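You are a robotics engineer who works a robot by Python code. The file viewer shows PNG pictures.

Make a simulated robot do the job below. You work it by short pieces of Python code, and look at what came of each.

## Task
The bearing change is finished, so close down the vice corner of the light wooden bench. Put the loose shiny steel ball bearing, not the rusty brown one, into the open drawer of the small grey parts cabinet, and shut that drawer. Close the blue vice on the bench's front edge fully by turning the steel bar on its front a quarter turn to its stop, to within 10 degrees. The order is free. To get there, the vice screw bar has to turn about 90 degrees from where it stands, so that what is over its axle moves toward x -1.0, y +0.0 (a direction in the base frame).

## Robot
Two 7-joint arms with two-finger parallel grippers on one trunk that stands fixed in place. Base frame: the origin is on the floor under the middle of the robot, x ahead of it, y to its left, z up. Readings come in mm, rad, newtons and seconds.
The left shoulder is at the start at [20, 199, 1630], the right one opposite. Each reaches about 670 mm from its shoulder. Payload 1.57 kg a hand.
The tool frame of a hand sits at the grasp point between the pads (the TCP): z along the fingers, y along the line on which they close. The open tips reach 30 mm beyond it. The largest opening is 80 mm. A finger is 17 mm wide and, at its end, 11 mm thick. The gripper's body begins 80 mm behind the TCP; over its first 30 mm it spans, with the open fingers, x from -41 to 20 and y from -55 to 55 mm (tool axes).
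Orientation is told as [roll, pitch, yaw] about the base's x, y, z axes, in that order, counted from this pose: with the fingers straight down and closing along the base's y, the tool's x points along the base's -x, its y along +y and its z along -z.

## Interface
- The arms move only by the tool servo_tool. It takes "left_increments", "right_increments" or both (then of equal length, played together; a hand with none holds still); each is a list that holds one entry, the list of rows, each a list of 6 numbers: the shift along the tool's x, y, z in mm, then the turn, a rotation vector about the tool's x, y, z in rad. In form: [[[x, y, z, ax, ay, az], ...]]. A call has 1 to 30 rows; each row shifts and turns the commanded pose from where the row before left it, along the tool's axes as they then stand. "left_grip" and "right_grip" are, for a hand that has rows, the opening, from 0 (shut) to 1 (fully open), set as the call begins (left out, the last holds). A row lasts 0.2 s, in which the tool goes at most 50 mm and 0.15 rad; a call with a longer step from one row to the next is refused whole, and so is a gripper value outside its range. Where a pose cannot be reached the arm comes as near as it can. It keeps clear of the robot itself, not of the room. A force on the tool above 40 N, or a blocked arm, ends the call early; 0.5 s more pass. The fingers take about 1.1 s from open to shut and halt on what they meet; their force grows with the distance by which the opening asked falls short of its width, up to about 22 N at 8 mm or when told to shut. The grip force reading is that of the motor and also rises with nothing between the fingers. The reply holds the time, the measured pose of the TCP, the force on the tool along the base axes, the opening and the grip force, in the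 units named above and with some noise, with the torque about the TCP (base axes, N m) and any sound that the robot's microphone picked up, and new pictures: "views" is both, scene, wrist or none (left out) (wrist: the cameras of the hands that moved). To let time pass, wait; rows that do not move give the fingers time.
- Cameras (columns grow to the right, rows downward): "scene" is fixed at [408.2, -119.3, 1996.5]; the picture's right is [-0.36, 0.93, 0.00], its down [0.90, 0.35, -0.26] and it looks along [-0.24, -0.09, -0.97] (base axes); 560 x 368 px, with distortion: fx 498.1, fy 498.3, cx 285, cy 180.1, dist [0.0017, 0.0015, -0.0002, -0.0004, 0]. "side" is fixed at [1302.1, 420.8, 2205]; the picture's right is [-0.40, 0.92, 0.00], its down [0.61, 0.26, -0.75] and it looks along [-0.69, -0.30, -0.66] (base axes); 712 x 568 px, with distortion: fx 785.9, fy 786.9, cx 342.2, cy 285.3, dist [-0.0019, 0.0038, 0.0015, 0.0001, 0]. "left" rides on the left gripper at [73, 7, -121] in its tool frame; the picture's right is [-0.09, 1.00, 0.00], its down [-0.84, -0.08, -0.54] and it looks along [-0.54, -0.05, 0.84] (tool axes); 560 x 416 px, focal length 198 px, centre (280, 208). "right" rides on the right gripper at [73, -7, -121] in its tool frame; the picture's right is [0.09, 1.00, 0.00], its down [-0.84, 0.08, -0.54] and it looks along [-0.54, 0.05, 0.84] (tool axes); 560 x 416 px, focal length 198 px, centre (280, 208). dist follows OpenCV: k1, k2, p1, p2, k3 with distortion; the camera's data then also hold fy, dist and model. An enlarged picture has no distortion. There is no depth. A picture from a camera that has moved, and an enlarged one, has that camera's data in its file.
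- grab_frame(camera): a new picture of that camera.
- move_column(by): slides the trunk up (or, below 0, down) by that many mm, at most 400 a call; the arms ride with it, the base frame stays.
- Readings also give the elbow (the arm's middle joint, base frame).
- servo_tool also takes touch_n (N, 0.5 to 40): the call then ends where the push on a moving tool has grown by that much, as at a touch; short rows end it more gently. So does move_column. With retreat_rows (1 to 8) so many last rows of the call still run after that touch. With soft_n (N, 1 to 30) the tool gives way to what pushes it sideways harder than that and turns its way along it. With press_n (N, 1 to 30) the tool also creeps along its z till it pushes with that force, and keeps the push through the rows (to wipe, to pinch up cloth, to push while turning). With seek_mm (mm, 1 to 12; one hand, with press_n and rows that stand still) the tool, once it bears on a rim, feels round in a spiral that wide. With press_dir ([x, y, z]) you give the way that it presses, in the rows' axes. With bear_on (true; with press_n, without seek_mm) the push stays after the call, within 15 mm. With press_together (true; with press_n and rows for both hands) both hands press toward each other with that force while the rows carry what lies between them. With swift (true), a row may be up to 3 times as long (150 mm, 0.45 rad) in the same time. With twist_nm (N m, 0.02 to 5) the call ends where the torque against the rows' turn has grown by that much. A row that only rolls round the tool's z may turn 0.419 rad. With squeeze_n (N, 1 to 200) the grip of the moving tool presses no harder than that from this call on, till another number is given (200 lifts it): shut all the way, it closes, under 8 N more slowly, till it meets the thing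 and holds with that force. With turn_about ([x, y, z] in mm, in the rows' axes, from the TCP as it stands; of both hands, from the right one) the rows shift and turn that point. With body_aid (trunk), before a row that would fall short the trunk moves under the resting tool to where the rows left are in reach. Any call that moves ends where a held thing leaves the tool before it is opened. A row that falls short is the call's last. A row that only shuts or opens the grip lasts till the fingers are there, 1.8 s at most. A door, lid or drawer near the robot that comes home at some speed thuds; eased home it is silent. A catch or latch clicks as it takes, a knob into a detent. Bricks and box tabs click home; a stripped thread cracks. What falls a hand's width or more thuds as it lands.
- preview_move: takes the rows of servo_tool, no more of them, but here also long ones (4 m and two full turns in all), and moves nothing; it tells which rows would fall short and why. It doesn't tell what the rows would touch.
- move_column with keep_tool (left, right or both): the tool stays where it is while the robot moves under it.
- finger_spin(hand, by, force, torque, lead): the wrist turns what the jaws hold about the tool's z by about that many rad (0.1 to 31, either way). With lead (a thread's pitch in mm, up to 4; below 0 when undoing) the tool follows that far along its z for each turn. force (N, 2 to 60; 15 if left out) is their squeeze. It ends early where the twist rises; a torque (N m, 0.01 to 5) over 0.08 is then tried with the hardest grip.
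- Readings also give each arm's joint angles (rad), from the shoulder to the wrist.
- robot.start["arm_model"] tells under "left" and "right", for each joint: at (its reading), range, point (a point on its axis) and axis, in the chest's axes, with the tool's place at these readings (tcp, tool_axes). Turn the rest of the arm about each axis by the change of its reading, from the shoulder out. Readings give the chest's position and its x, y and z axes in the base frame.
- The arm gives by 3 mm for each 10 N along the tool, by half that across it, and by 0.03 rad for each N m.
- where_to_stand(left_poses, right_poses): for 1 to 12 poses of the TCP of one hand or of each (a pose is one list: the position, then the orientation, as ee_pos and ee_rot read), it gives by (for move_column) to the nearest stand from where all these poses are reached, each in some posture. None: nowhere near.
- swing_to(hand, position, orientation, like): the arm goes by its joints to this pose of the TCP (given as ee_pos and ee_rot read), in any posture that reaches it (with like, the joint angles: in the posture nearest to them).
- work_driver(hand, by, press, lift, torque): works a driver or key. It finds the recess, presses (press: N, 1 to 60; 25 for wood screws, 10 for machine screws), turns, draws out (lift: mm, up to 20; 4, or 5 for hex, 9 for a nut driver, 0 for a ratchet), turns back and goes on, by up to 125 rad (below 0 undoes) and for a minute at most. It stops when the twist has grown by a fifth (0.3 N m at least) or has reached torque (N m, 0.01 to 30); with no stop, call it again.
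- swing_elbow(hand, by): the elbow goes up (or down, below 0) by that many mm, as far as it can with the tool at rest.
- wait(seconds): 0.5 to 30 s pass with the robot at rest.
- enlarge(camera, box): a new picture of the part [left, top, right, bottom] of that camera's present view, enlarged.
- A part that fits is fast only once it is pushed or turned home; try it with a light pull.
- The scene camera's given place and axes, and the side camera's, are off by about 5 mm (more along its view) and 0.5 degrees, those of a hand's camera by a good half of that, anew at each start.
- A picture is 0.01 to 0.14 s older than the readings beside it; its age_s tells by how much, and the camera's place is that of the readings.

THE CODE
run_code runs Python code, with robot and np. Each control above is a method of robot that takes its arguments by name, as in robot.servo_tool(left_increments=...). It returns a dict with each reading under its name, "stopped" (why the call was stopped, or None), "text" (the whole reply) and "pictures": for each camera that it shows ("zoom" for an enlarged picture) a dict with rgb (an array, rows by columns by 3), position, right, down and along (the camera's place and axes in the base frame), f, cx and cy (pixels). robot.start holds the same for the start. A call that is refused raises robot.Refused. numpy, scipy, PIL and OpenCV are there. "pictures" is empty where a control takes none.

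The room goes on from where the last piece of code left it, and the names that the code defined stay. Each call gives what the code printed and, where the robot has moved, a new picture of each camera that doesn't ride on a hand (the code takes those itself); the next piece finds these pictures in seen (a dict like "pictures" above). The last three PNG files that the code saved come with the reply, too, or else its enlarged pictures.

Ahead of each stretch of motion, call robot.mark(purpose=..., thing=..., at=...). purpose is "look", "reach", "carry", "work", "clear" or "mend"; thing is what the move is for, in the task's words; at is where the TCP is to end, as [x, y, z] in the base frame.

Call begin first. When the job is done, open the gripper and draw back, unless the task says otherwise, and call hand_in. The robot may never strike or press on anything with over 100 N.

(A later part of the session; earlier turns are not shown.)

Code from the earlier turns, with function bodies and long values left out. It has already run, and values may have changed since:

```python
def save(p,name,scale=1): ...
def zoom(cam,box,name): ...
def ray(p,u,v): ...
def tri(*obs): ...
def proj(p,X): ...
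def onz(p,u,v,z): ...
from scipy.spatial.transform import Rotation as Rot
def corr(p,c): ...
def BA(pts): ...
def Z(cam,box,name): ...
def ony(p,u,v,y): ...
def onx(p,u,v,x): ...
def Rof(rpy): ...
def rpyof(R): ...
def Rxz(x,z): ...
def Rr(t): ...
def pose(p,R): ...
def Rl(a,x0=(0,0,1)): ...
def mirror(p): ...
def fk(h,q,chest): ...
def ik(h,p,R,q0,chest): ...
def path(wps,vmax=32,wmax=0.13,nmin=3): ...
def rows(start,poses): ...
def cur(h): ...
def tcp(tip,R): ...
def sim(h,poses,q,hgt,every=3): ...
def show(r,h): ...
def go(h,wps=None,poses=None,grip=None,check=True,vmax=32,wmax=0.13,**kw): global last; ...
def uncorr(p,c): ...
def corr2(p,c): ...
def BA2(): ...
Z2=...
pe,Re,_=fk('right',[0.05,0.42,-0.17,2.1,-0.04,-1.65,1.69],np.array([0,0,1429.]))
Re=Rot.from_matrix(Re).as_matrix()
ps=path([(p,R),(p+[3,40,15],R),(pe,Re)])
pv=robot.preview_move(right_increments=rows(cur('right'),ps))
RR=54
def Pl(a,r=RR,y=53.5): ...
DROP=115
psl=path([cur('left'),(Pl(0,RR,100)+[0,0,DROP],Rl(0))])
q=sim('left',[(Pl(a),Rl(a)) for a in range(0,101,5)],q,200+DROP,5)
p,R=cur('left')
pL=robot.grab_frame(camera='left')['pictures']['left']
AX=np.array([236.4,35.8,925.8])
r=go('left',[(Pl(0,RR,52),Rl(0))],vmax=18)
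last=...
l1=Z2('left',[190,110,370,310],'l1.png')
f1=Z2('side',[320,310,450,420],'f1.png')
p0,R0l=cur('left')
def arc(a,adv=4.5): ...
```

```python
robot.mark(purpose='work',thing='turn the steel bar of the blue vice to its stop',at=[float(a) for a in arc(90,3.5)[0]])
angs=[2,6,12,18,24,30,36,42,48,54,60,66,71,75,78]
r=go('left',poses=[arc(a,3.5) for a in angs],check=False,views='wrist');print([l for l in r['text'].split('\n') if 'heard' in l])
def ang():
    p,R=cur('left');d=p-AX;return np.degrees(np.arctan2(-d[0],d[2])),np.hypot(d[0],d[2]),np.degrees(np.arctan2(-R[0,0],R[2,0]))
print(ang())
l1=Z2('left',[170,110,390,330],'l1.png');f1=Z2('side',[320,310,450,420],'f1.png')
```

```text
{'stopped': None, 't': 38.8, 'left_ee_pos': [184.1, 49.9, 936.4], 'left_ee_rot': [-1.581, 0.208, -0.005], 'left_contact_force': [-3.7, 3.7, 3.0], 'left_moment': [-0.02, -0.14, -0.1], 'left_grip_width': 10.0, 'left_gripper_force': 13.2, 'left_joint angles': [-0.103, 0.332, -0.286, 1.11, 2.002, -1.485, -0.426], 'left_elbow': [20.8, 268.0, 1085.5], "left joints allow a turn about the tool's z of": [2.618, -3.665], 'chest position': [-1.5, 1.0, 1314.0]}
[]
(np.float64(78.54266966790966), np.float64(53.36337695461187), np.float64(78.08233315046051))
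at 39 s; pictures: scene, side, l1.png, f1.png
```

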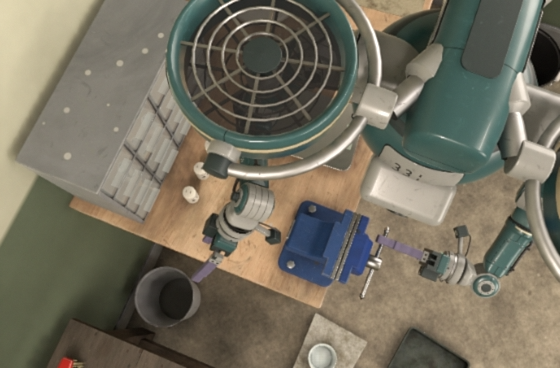

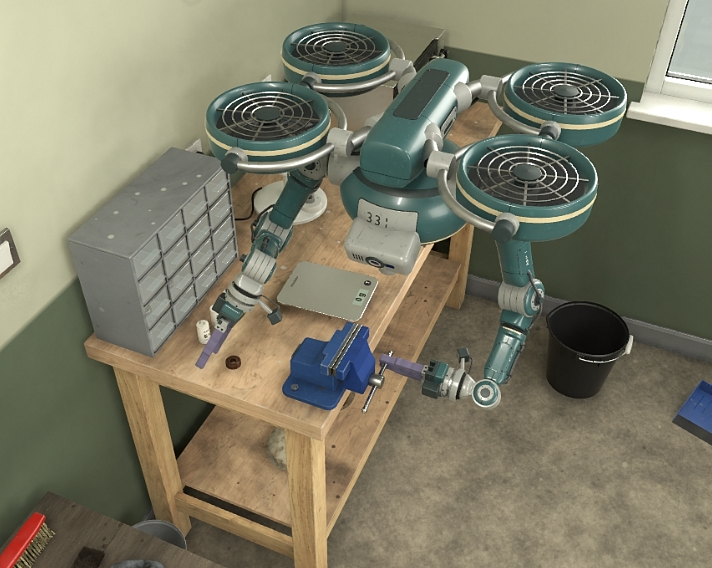

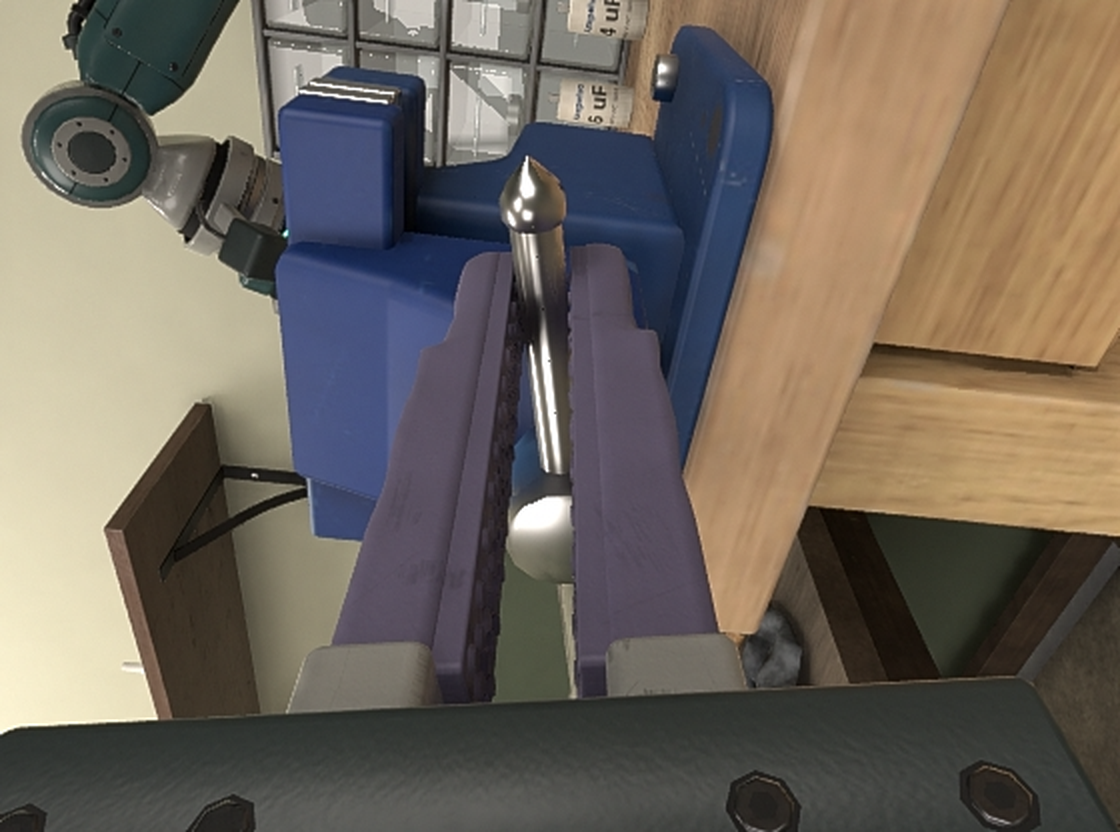

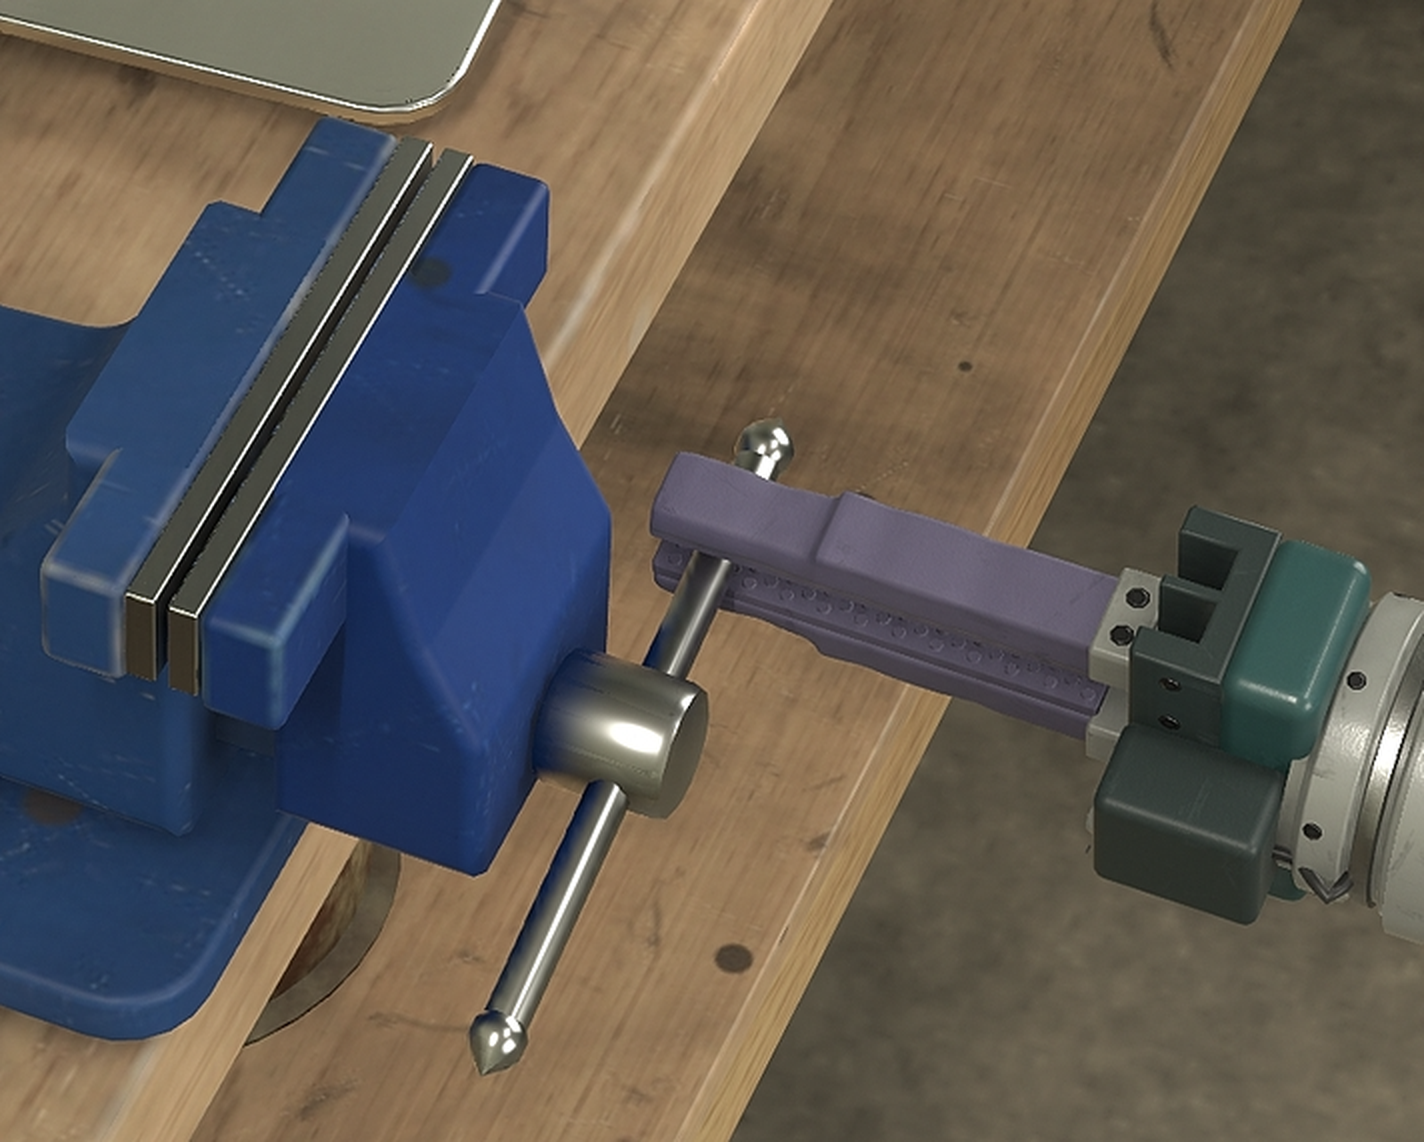

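```python
p0,R0l=cur('left')
r=go('left',poses=[arc(a,0.5) for a in np.arange(2,29,2)],check=False,touch_n=8,views='wrist');print([l for l in r['text'].split('\n') if 'heard' in l])
print(ang())
f1=Z2('side',[320,310,450,420],'f1.png');g1=Z2('scene',[310,195,430,315],'g1.png')
```

```text
{'stopped': "stopped in row 8 (left hand): the force on the tool changed by as much as was asked; the commanded pose now lies on the row's line, as far along as the tool got", 't': 40.9, 'left_ee_pos': [183.8, 50.4, 926.4], 'left_ee_rot': [-1.582, -0.022, -0.001], 'left_contact_force': [0.0, 1.6, 2.1], 'left_moment': [-0.03, 0.22, 0.01], 'left_grip_width': 10.2, 'left_gripper_force': 12.5, 'left_joint angles': [-0.073, 0.298, -0.269, 1.011, 1.972, -1.52, -0.709], 'left_elbow': [26.8, 263.6, 1082.2], "left joints allow a turn about the tool's z of": [2.269, -3.84], 'chest position': [-1.3, 0.8, 1313.9]}
[]
(np.float64(89.34646431932217), np.float64(52.60342194192312), np.float64(91.2605077793383))
at 41 s; pictures: scene, side, f1.png, g1.png
```

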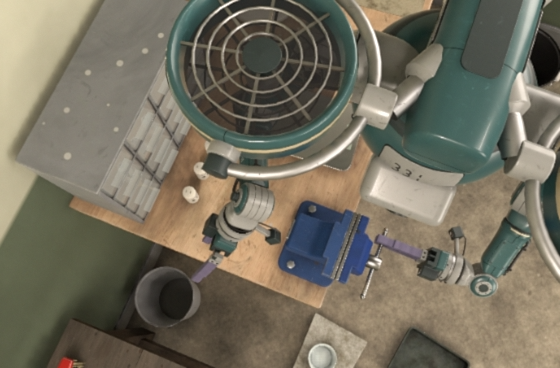

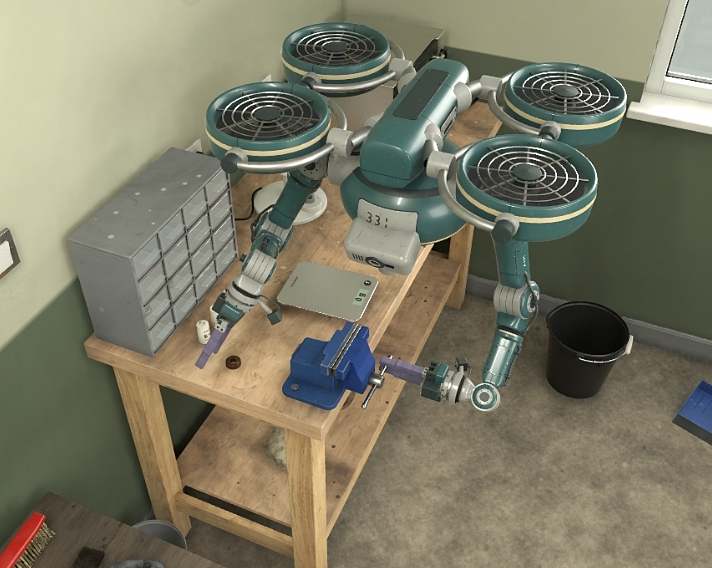

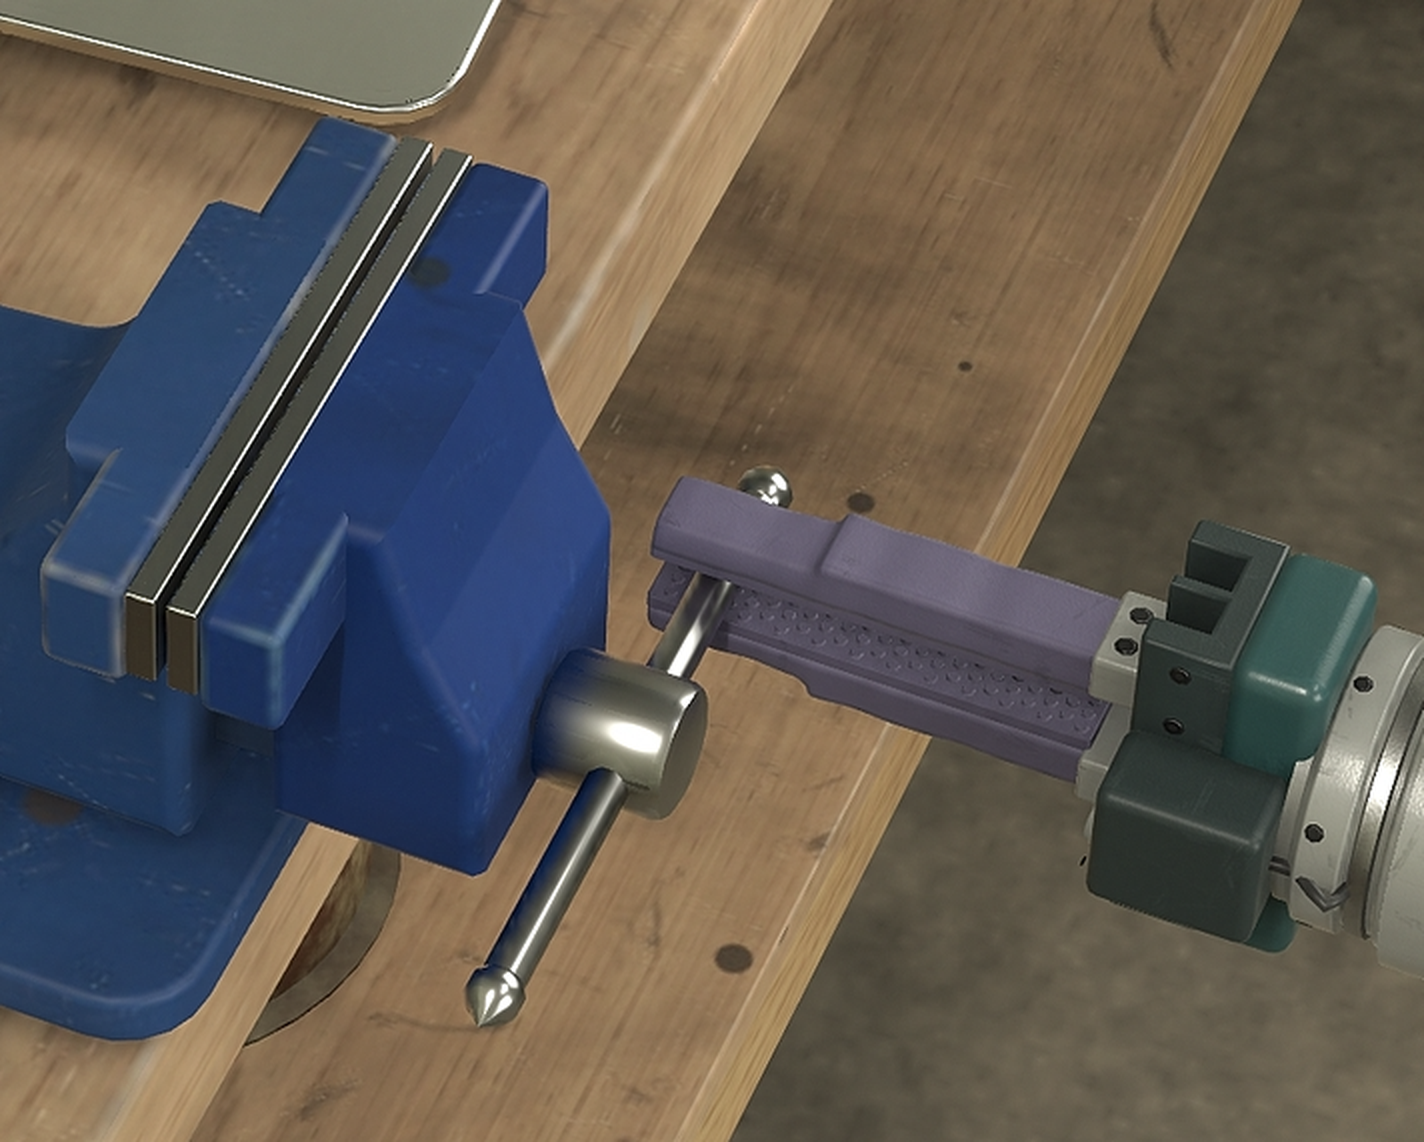

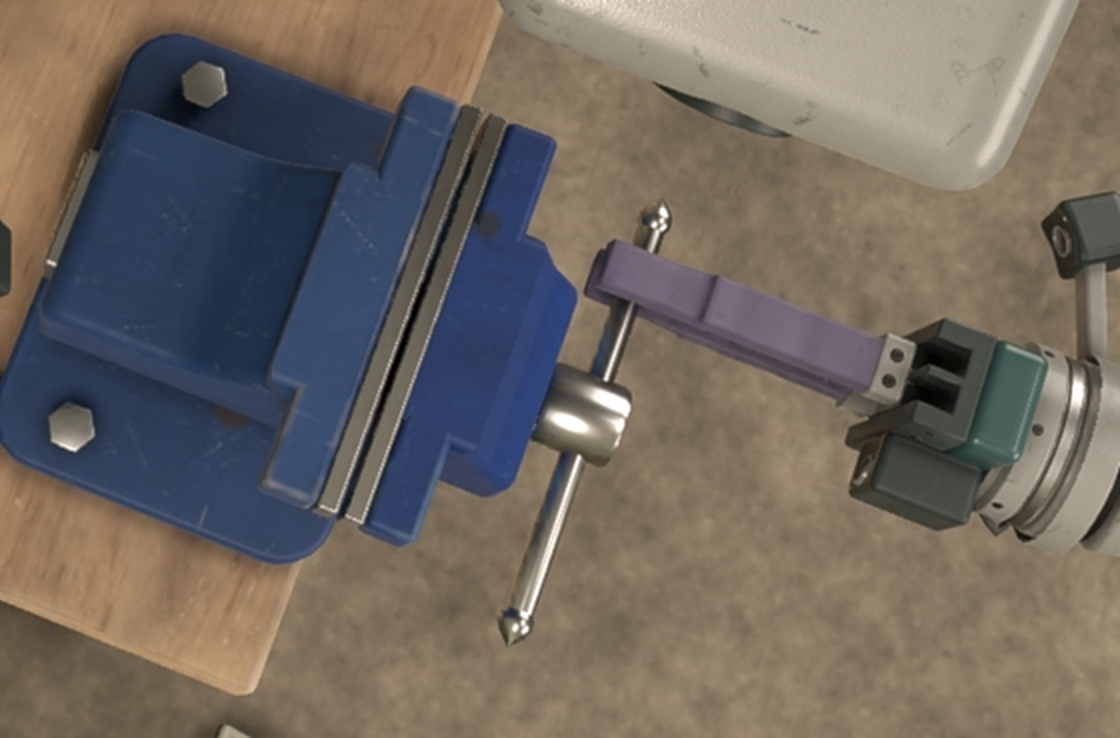

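```python
a,_=tri((f1,766,489),(g1,655,218));b,_=tri((f1,495,993),(g1,516,624));d=a-b
th=np.degrees(np.arctan2(-d[0],d[2]));print(a,b,th)
if abs(th-90)<4:
    p,R=cur('left');pe=p+[8,95,25]
    ps=[(p,R)]*2+path([(p,R),(p+[0,35,0],R),(pe,R)],vmax=26)
    print(robot.preview_move(left_increments=rows((p,R),ps))['text'])
    robot.mark(purpose='clear',thing='steel bar of the blue vice',at=[float(x) for x in pe])
    r=go('left',poses=ps,grip=1.0,check=False,views='wrist');print([l for l in r['text'].split('\n') if 'heard' in l])
    save(r['pictures']['left'],'l.png',2)
f1=Z2('side',[320,310,450,420],'f1.png');f2=Z2('side',[100,230,300,390],'f2.png')
```

```text
[160.7  34.1 926.3] [312.4  33.9 926.4] 90.03776913066184
every row is in reach
{'stopped': None, 't': 43.8, 'left_ee_pos': [192.3, 143.6, 951.6], 'left_ee_rot': [-1.572, -0.032, -0.002], 'left_contact_force': [-0.4, 0.2, -0.3], 'left_moment': [0.01, 0.03, -0.03], 'left_grip_width': 79.7, 'left_gripper_force': 0.0, 'left_joint angles': [-0.059, 0.494, -0.155, 0.983, 2.066, -1.723, -0.682], 'left_elbow': [34.8, 309.9, 1102.1], "left joints allow a turn about the tool's z of": [2.269, -4.014], 'chest position': [-1.2, 0.6, 1314.0]}
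[]
at 44 s; pictures: scene, side, l.png, f1.png, f2.png
```

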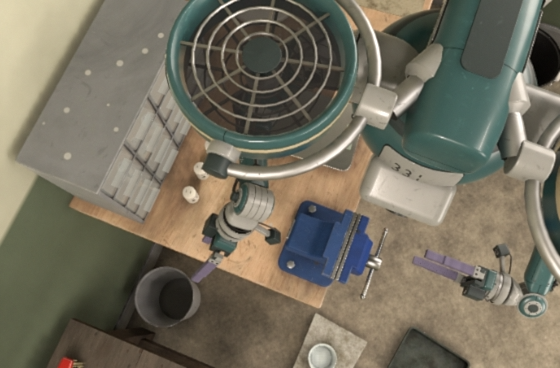

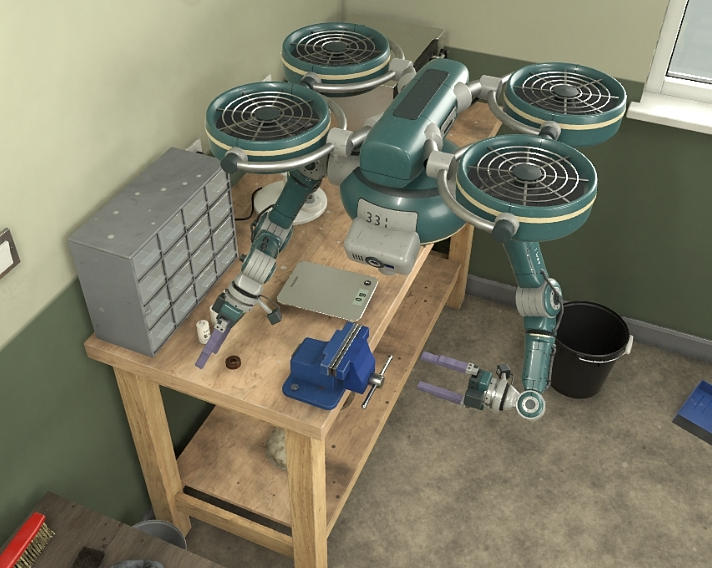

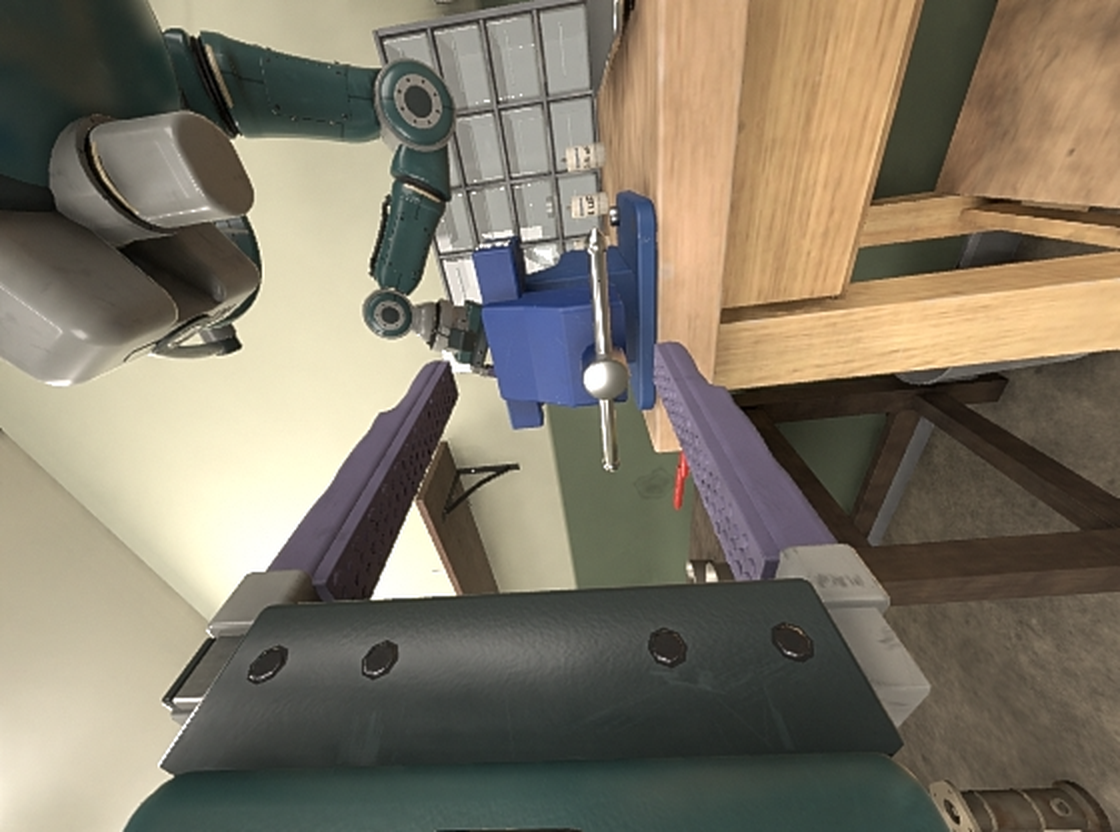

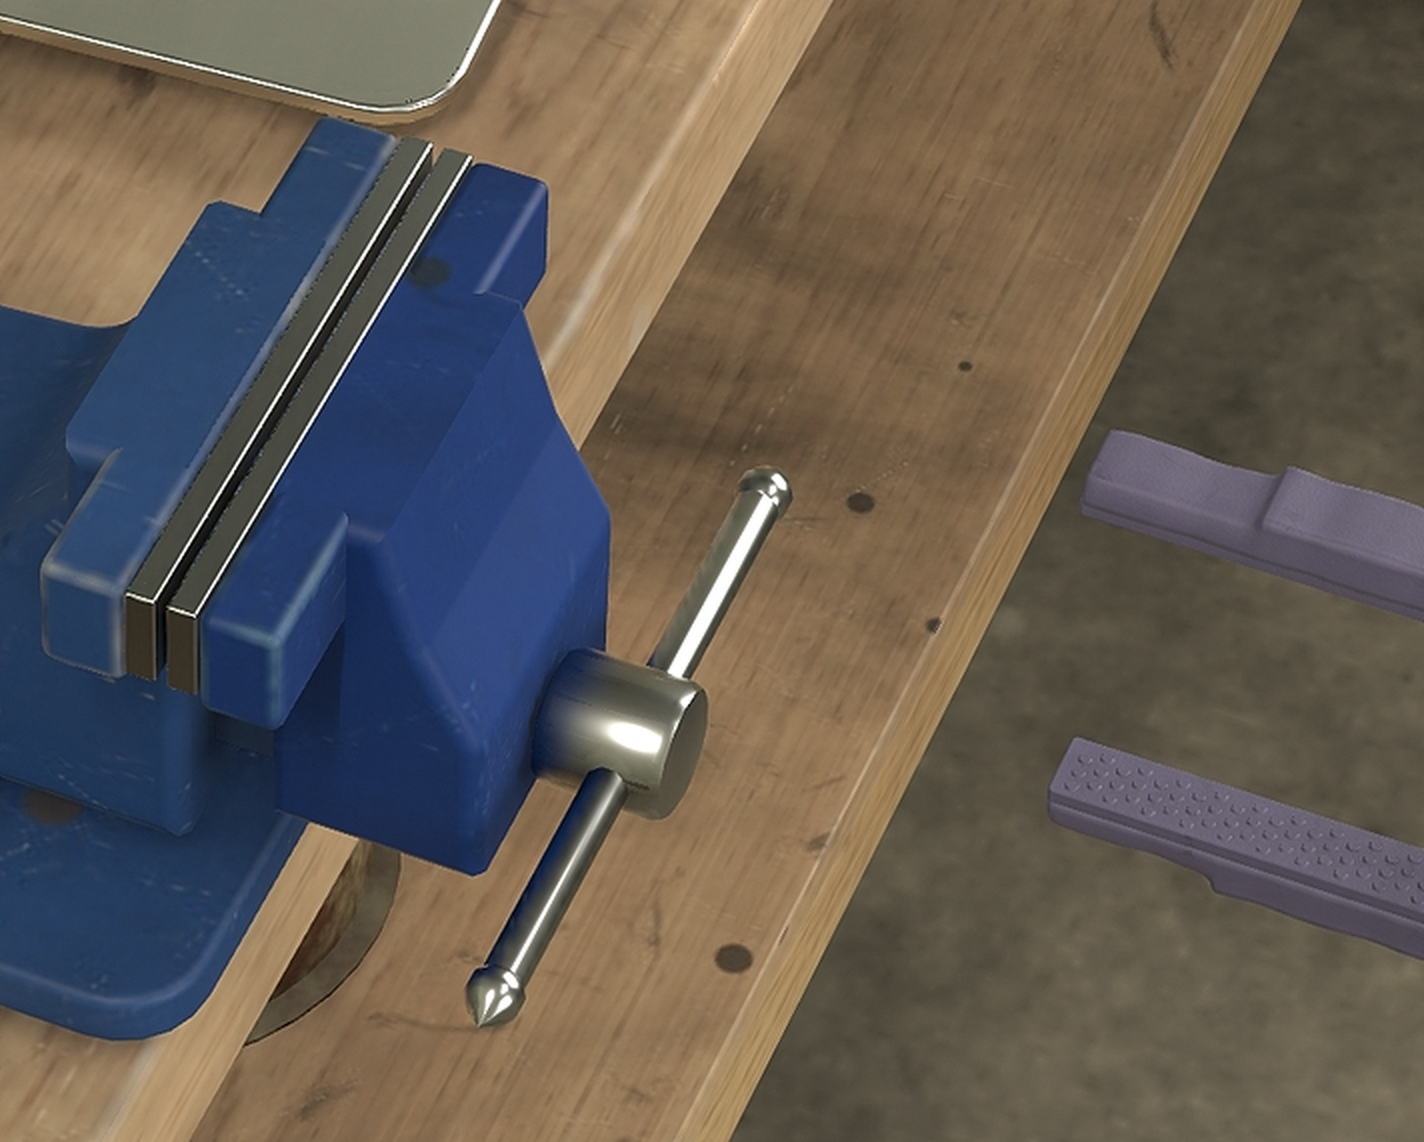

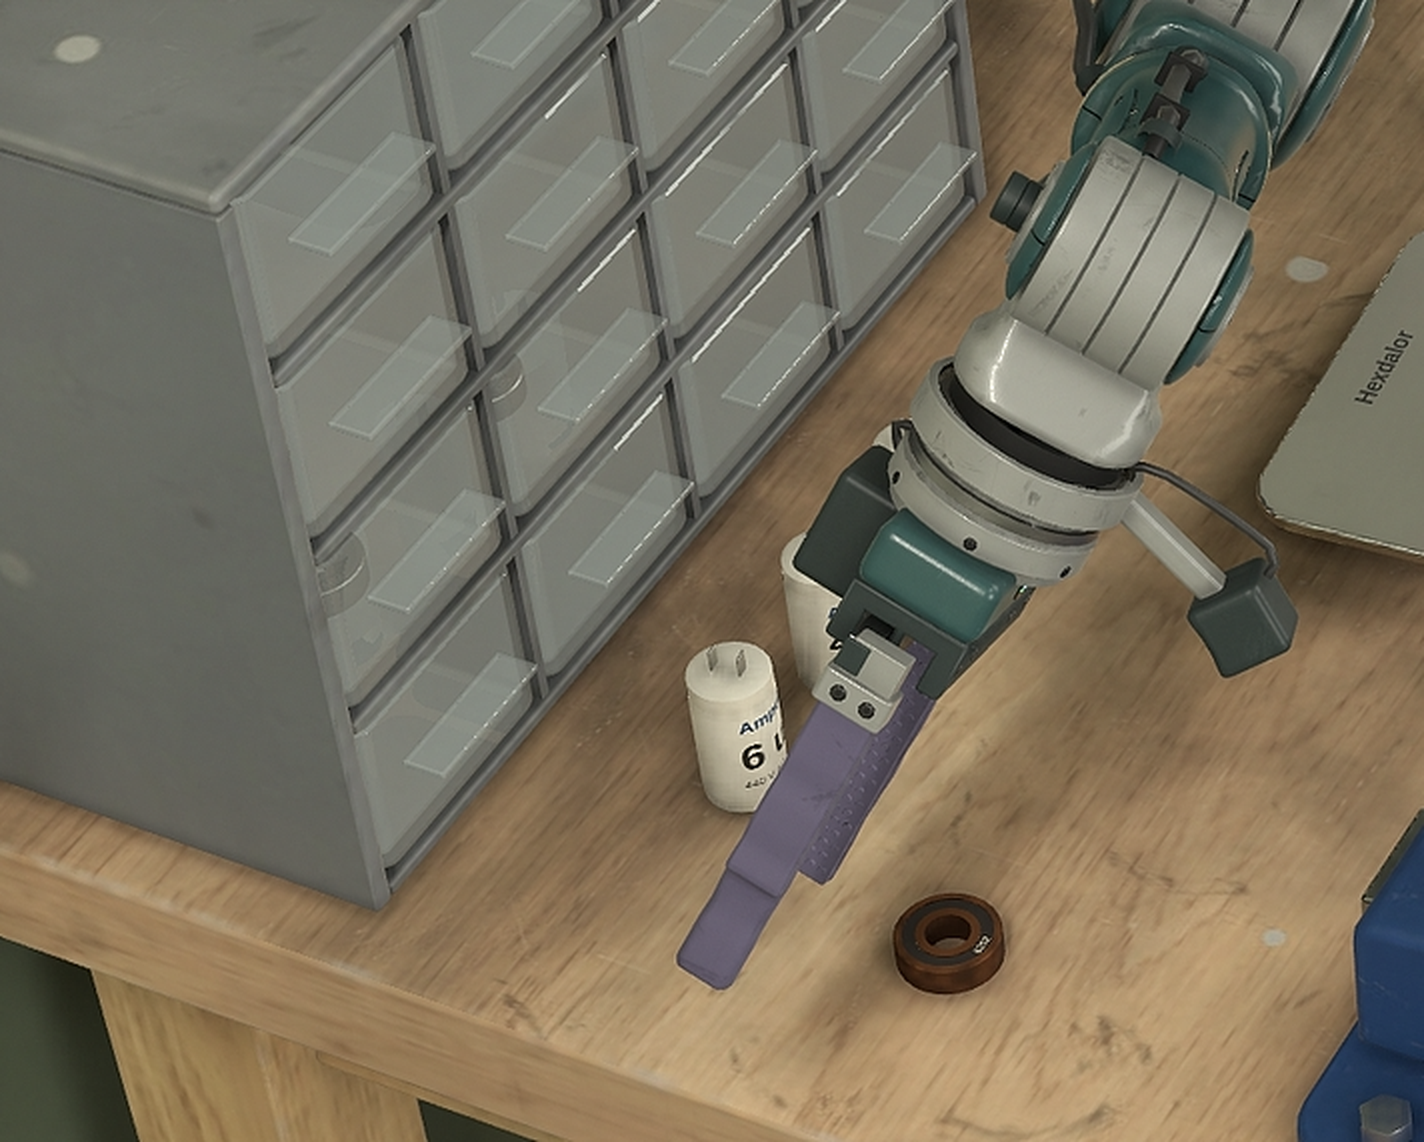

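Request:
hand_in()

```text
Handed in.
```

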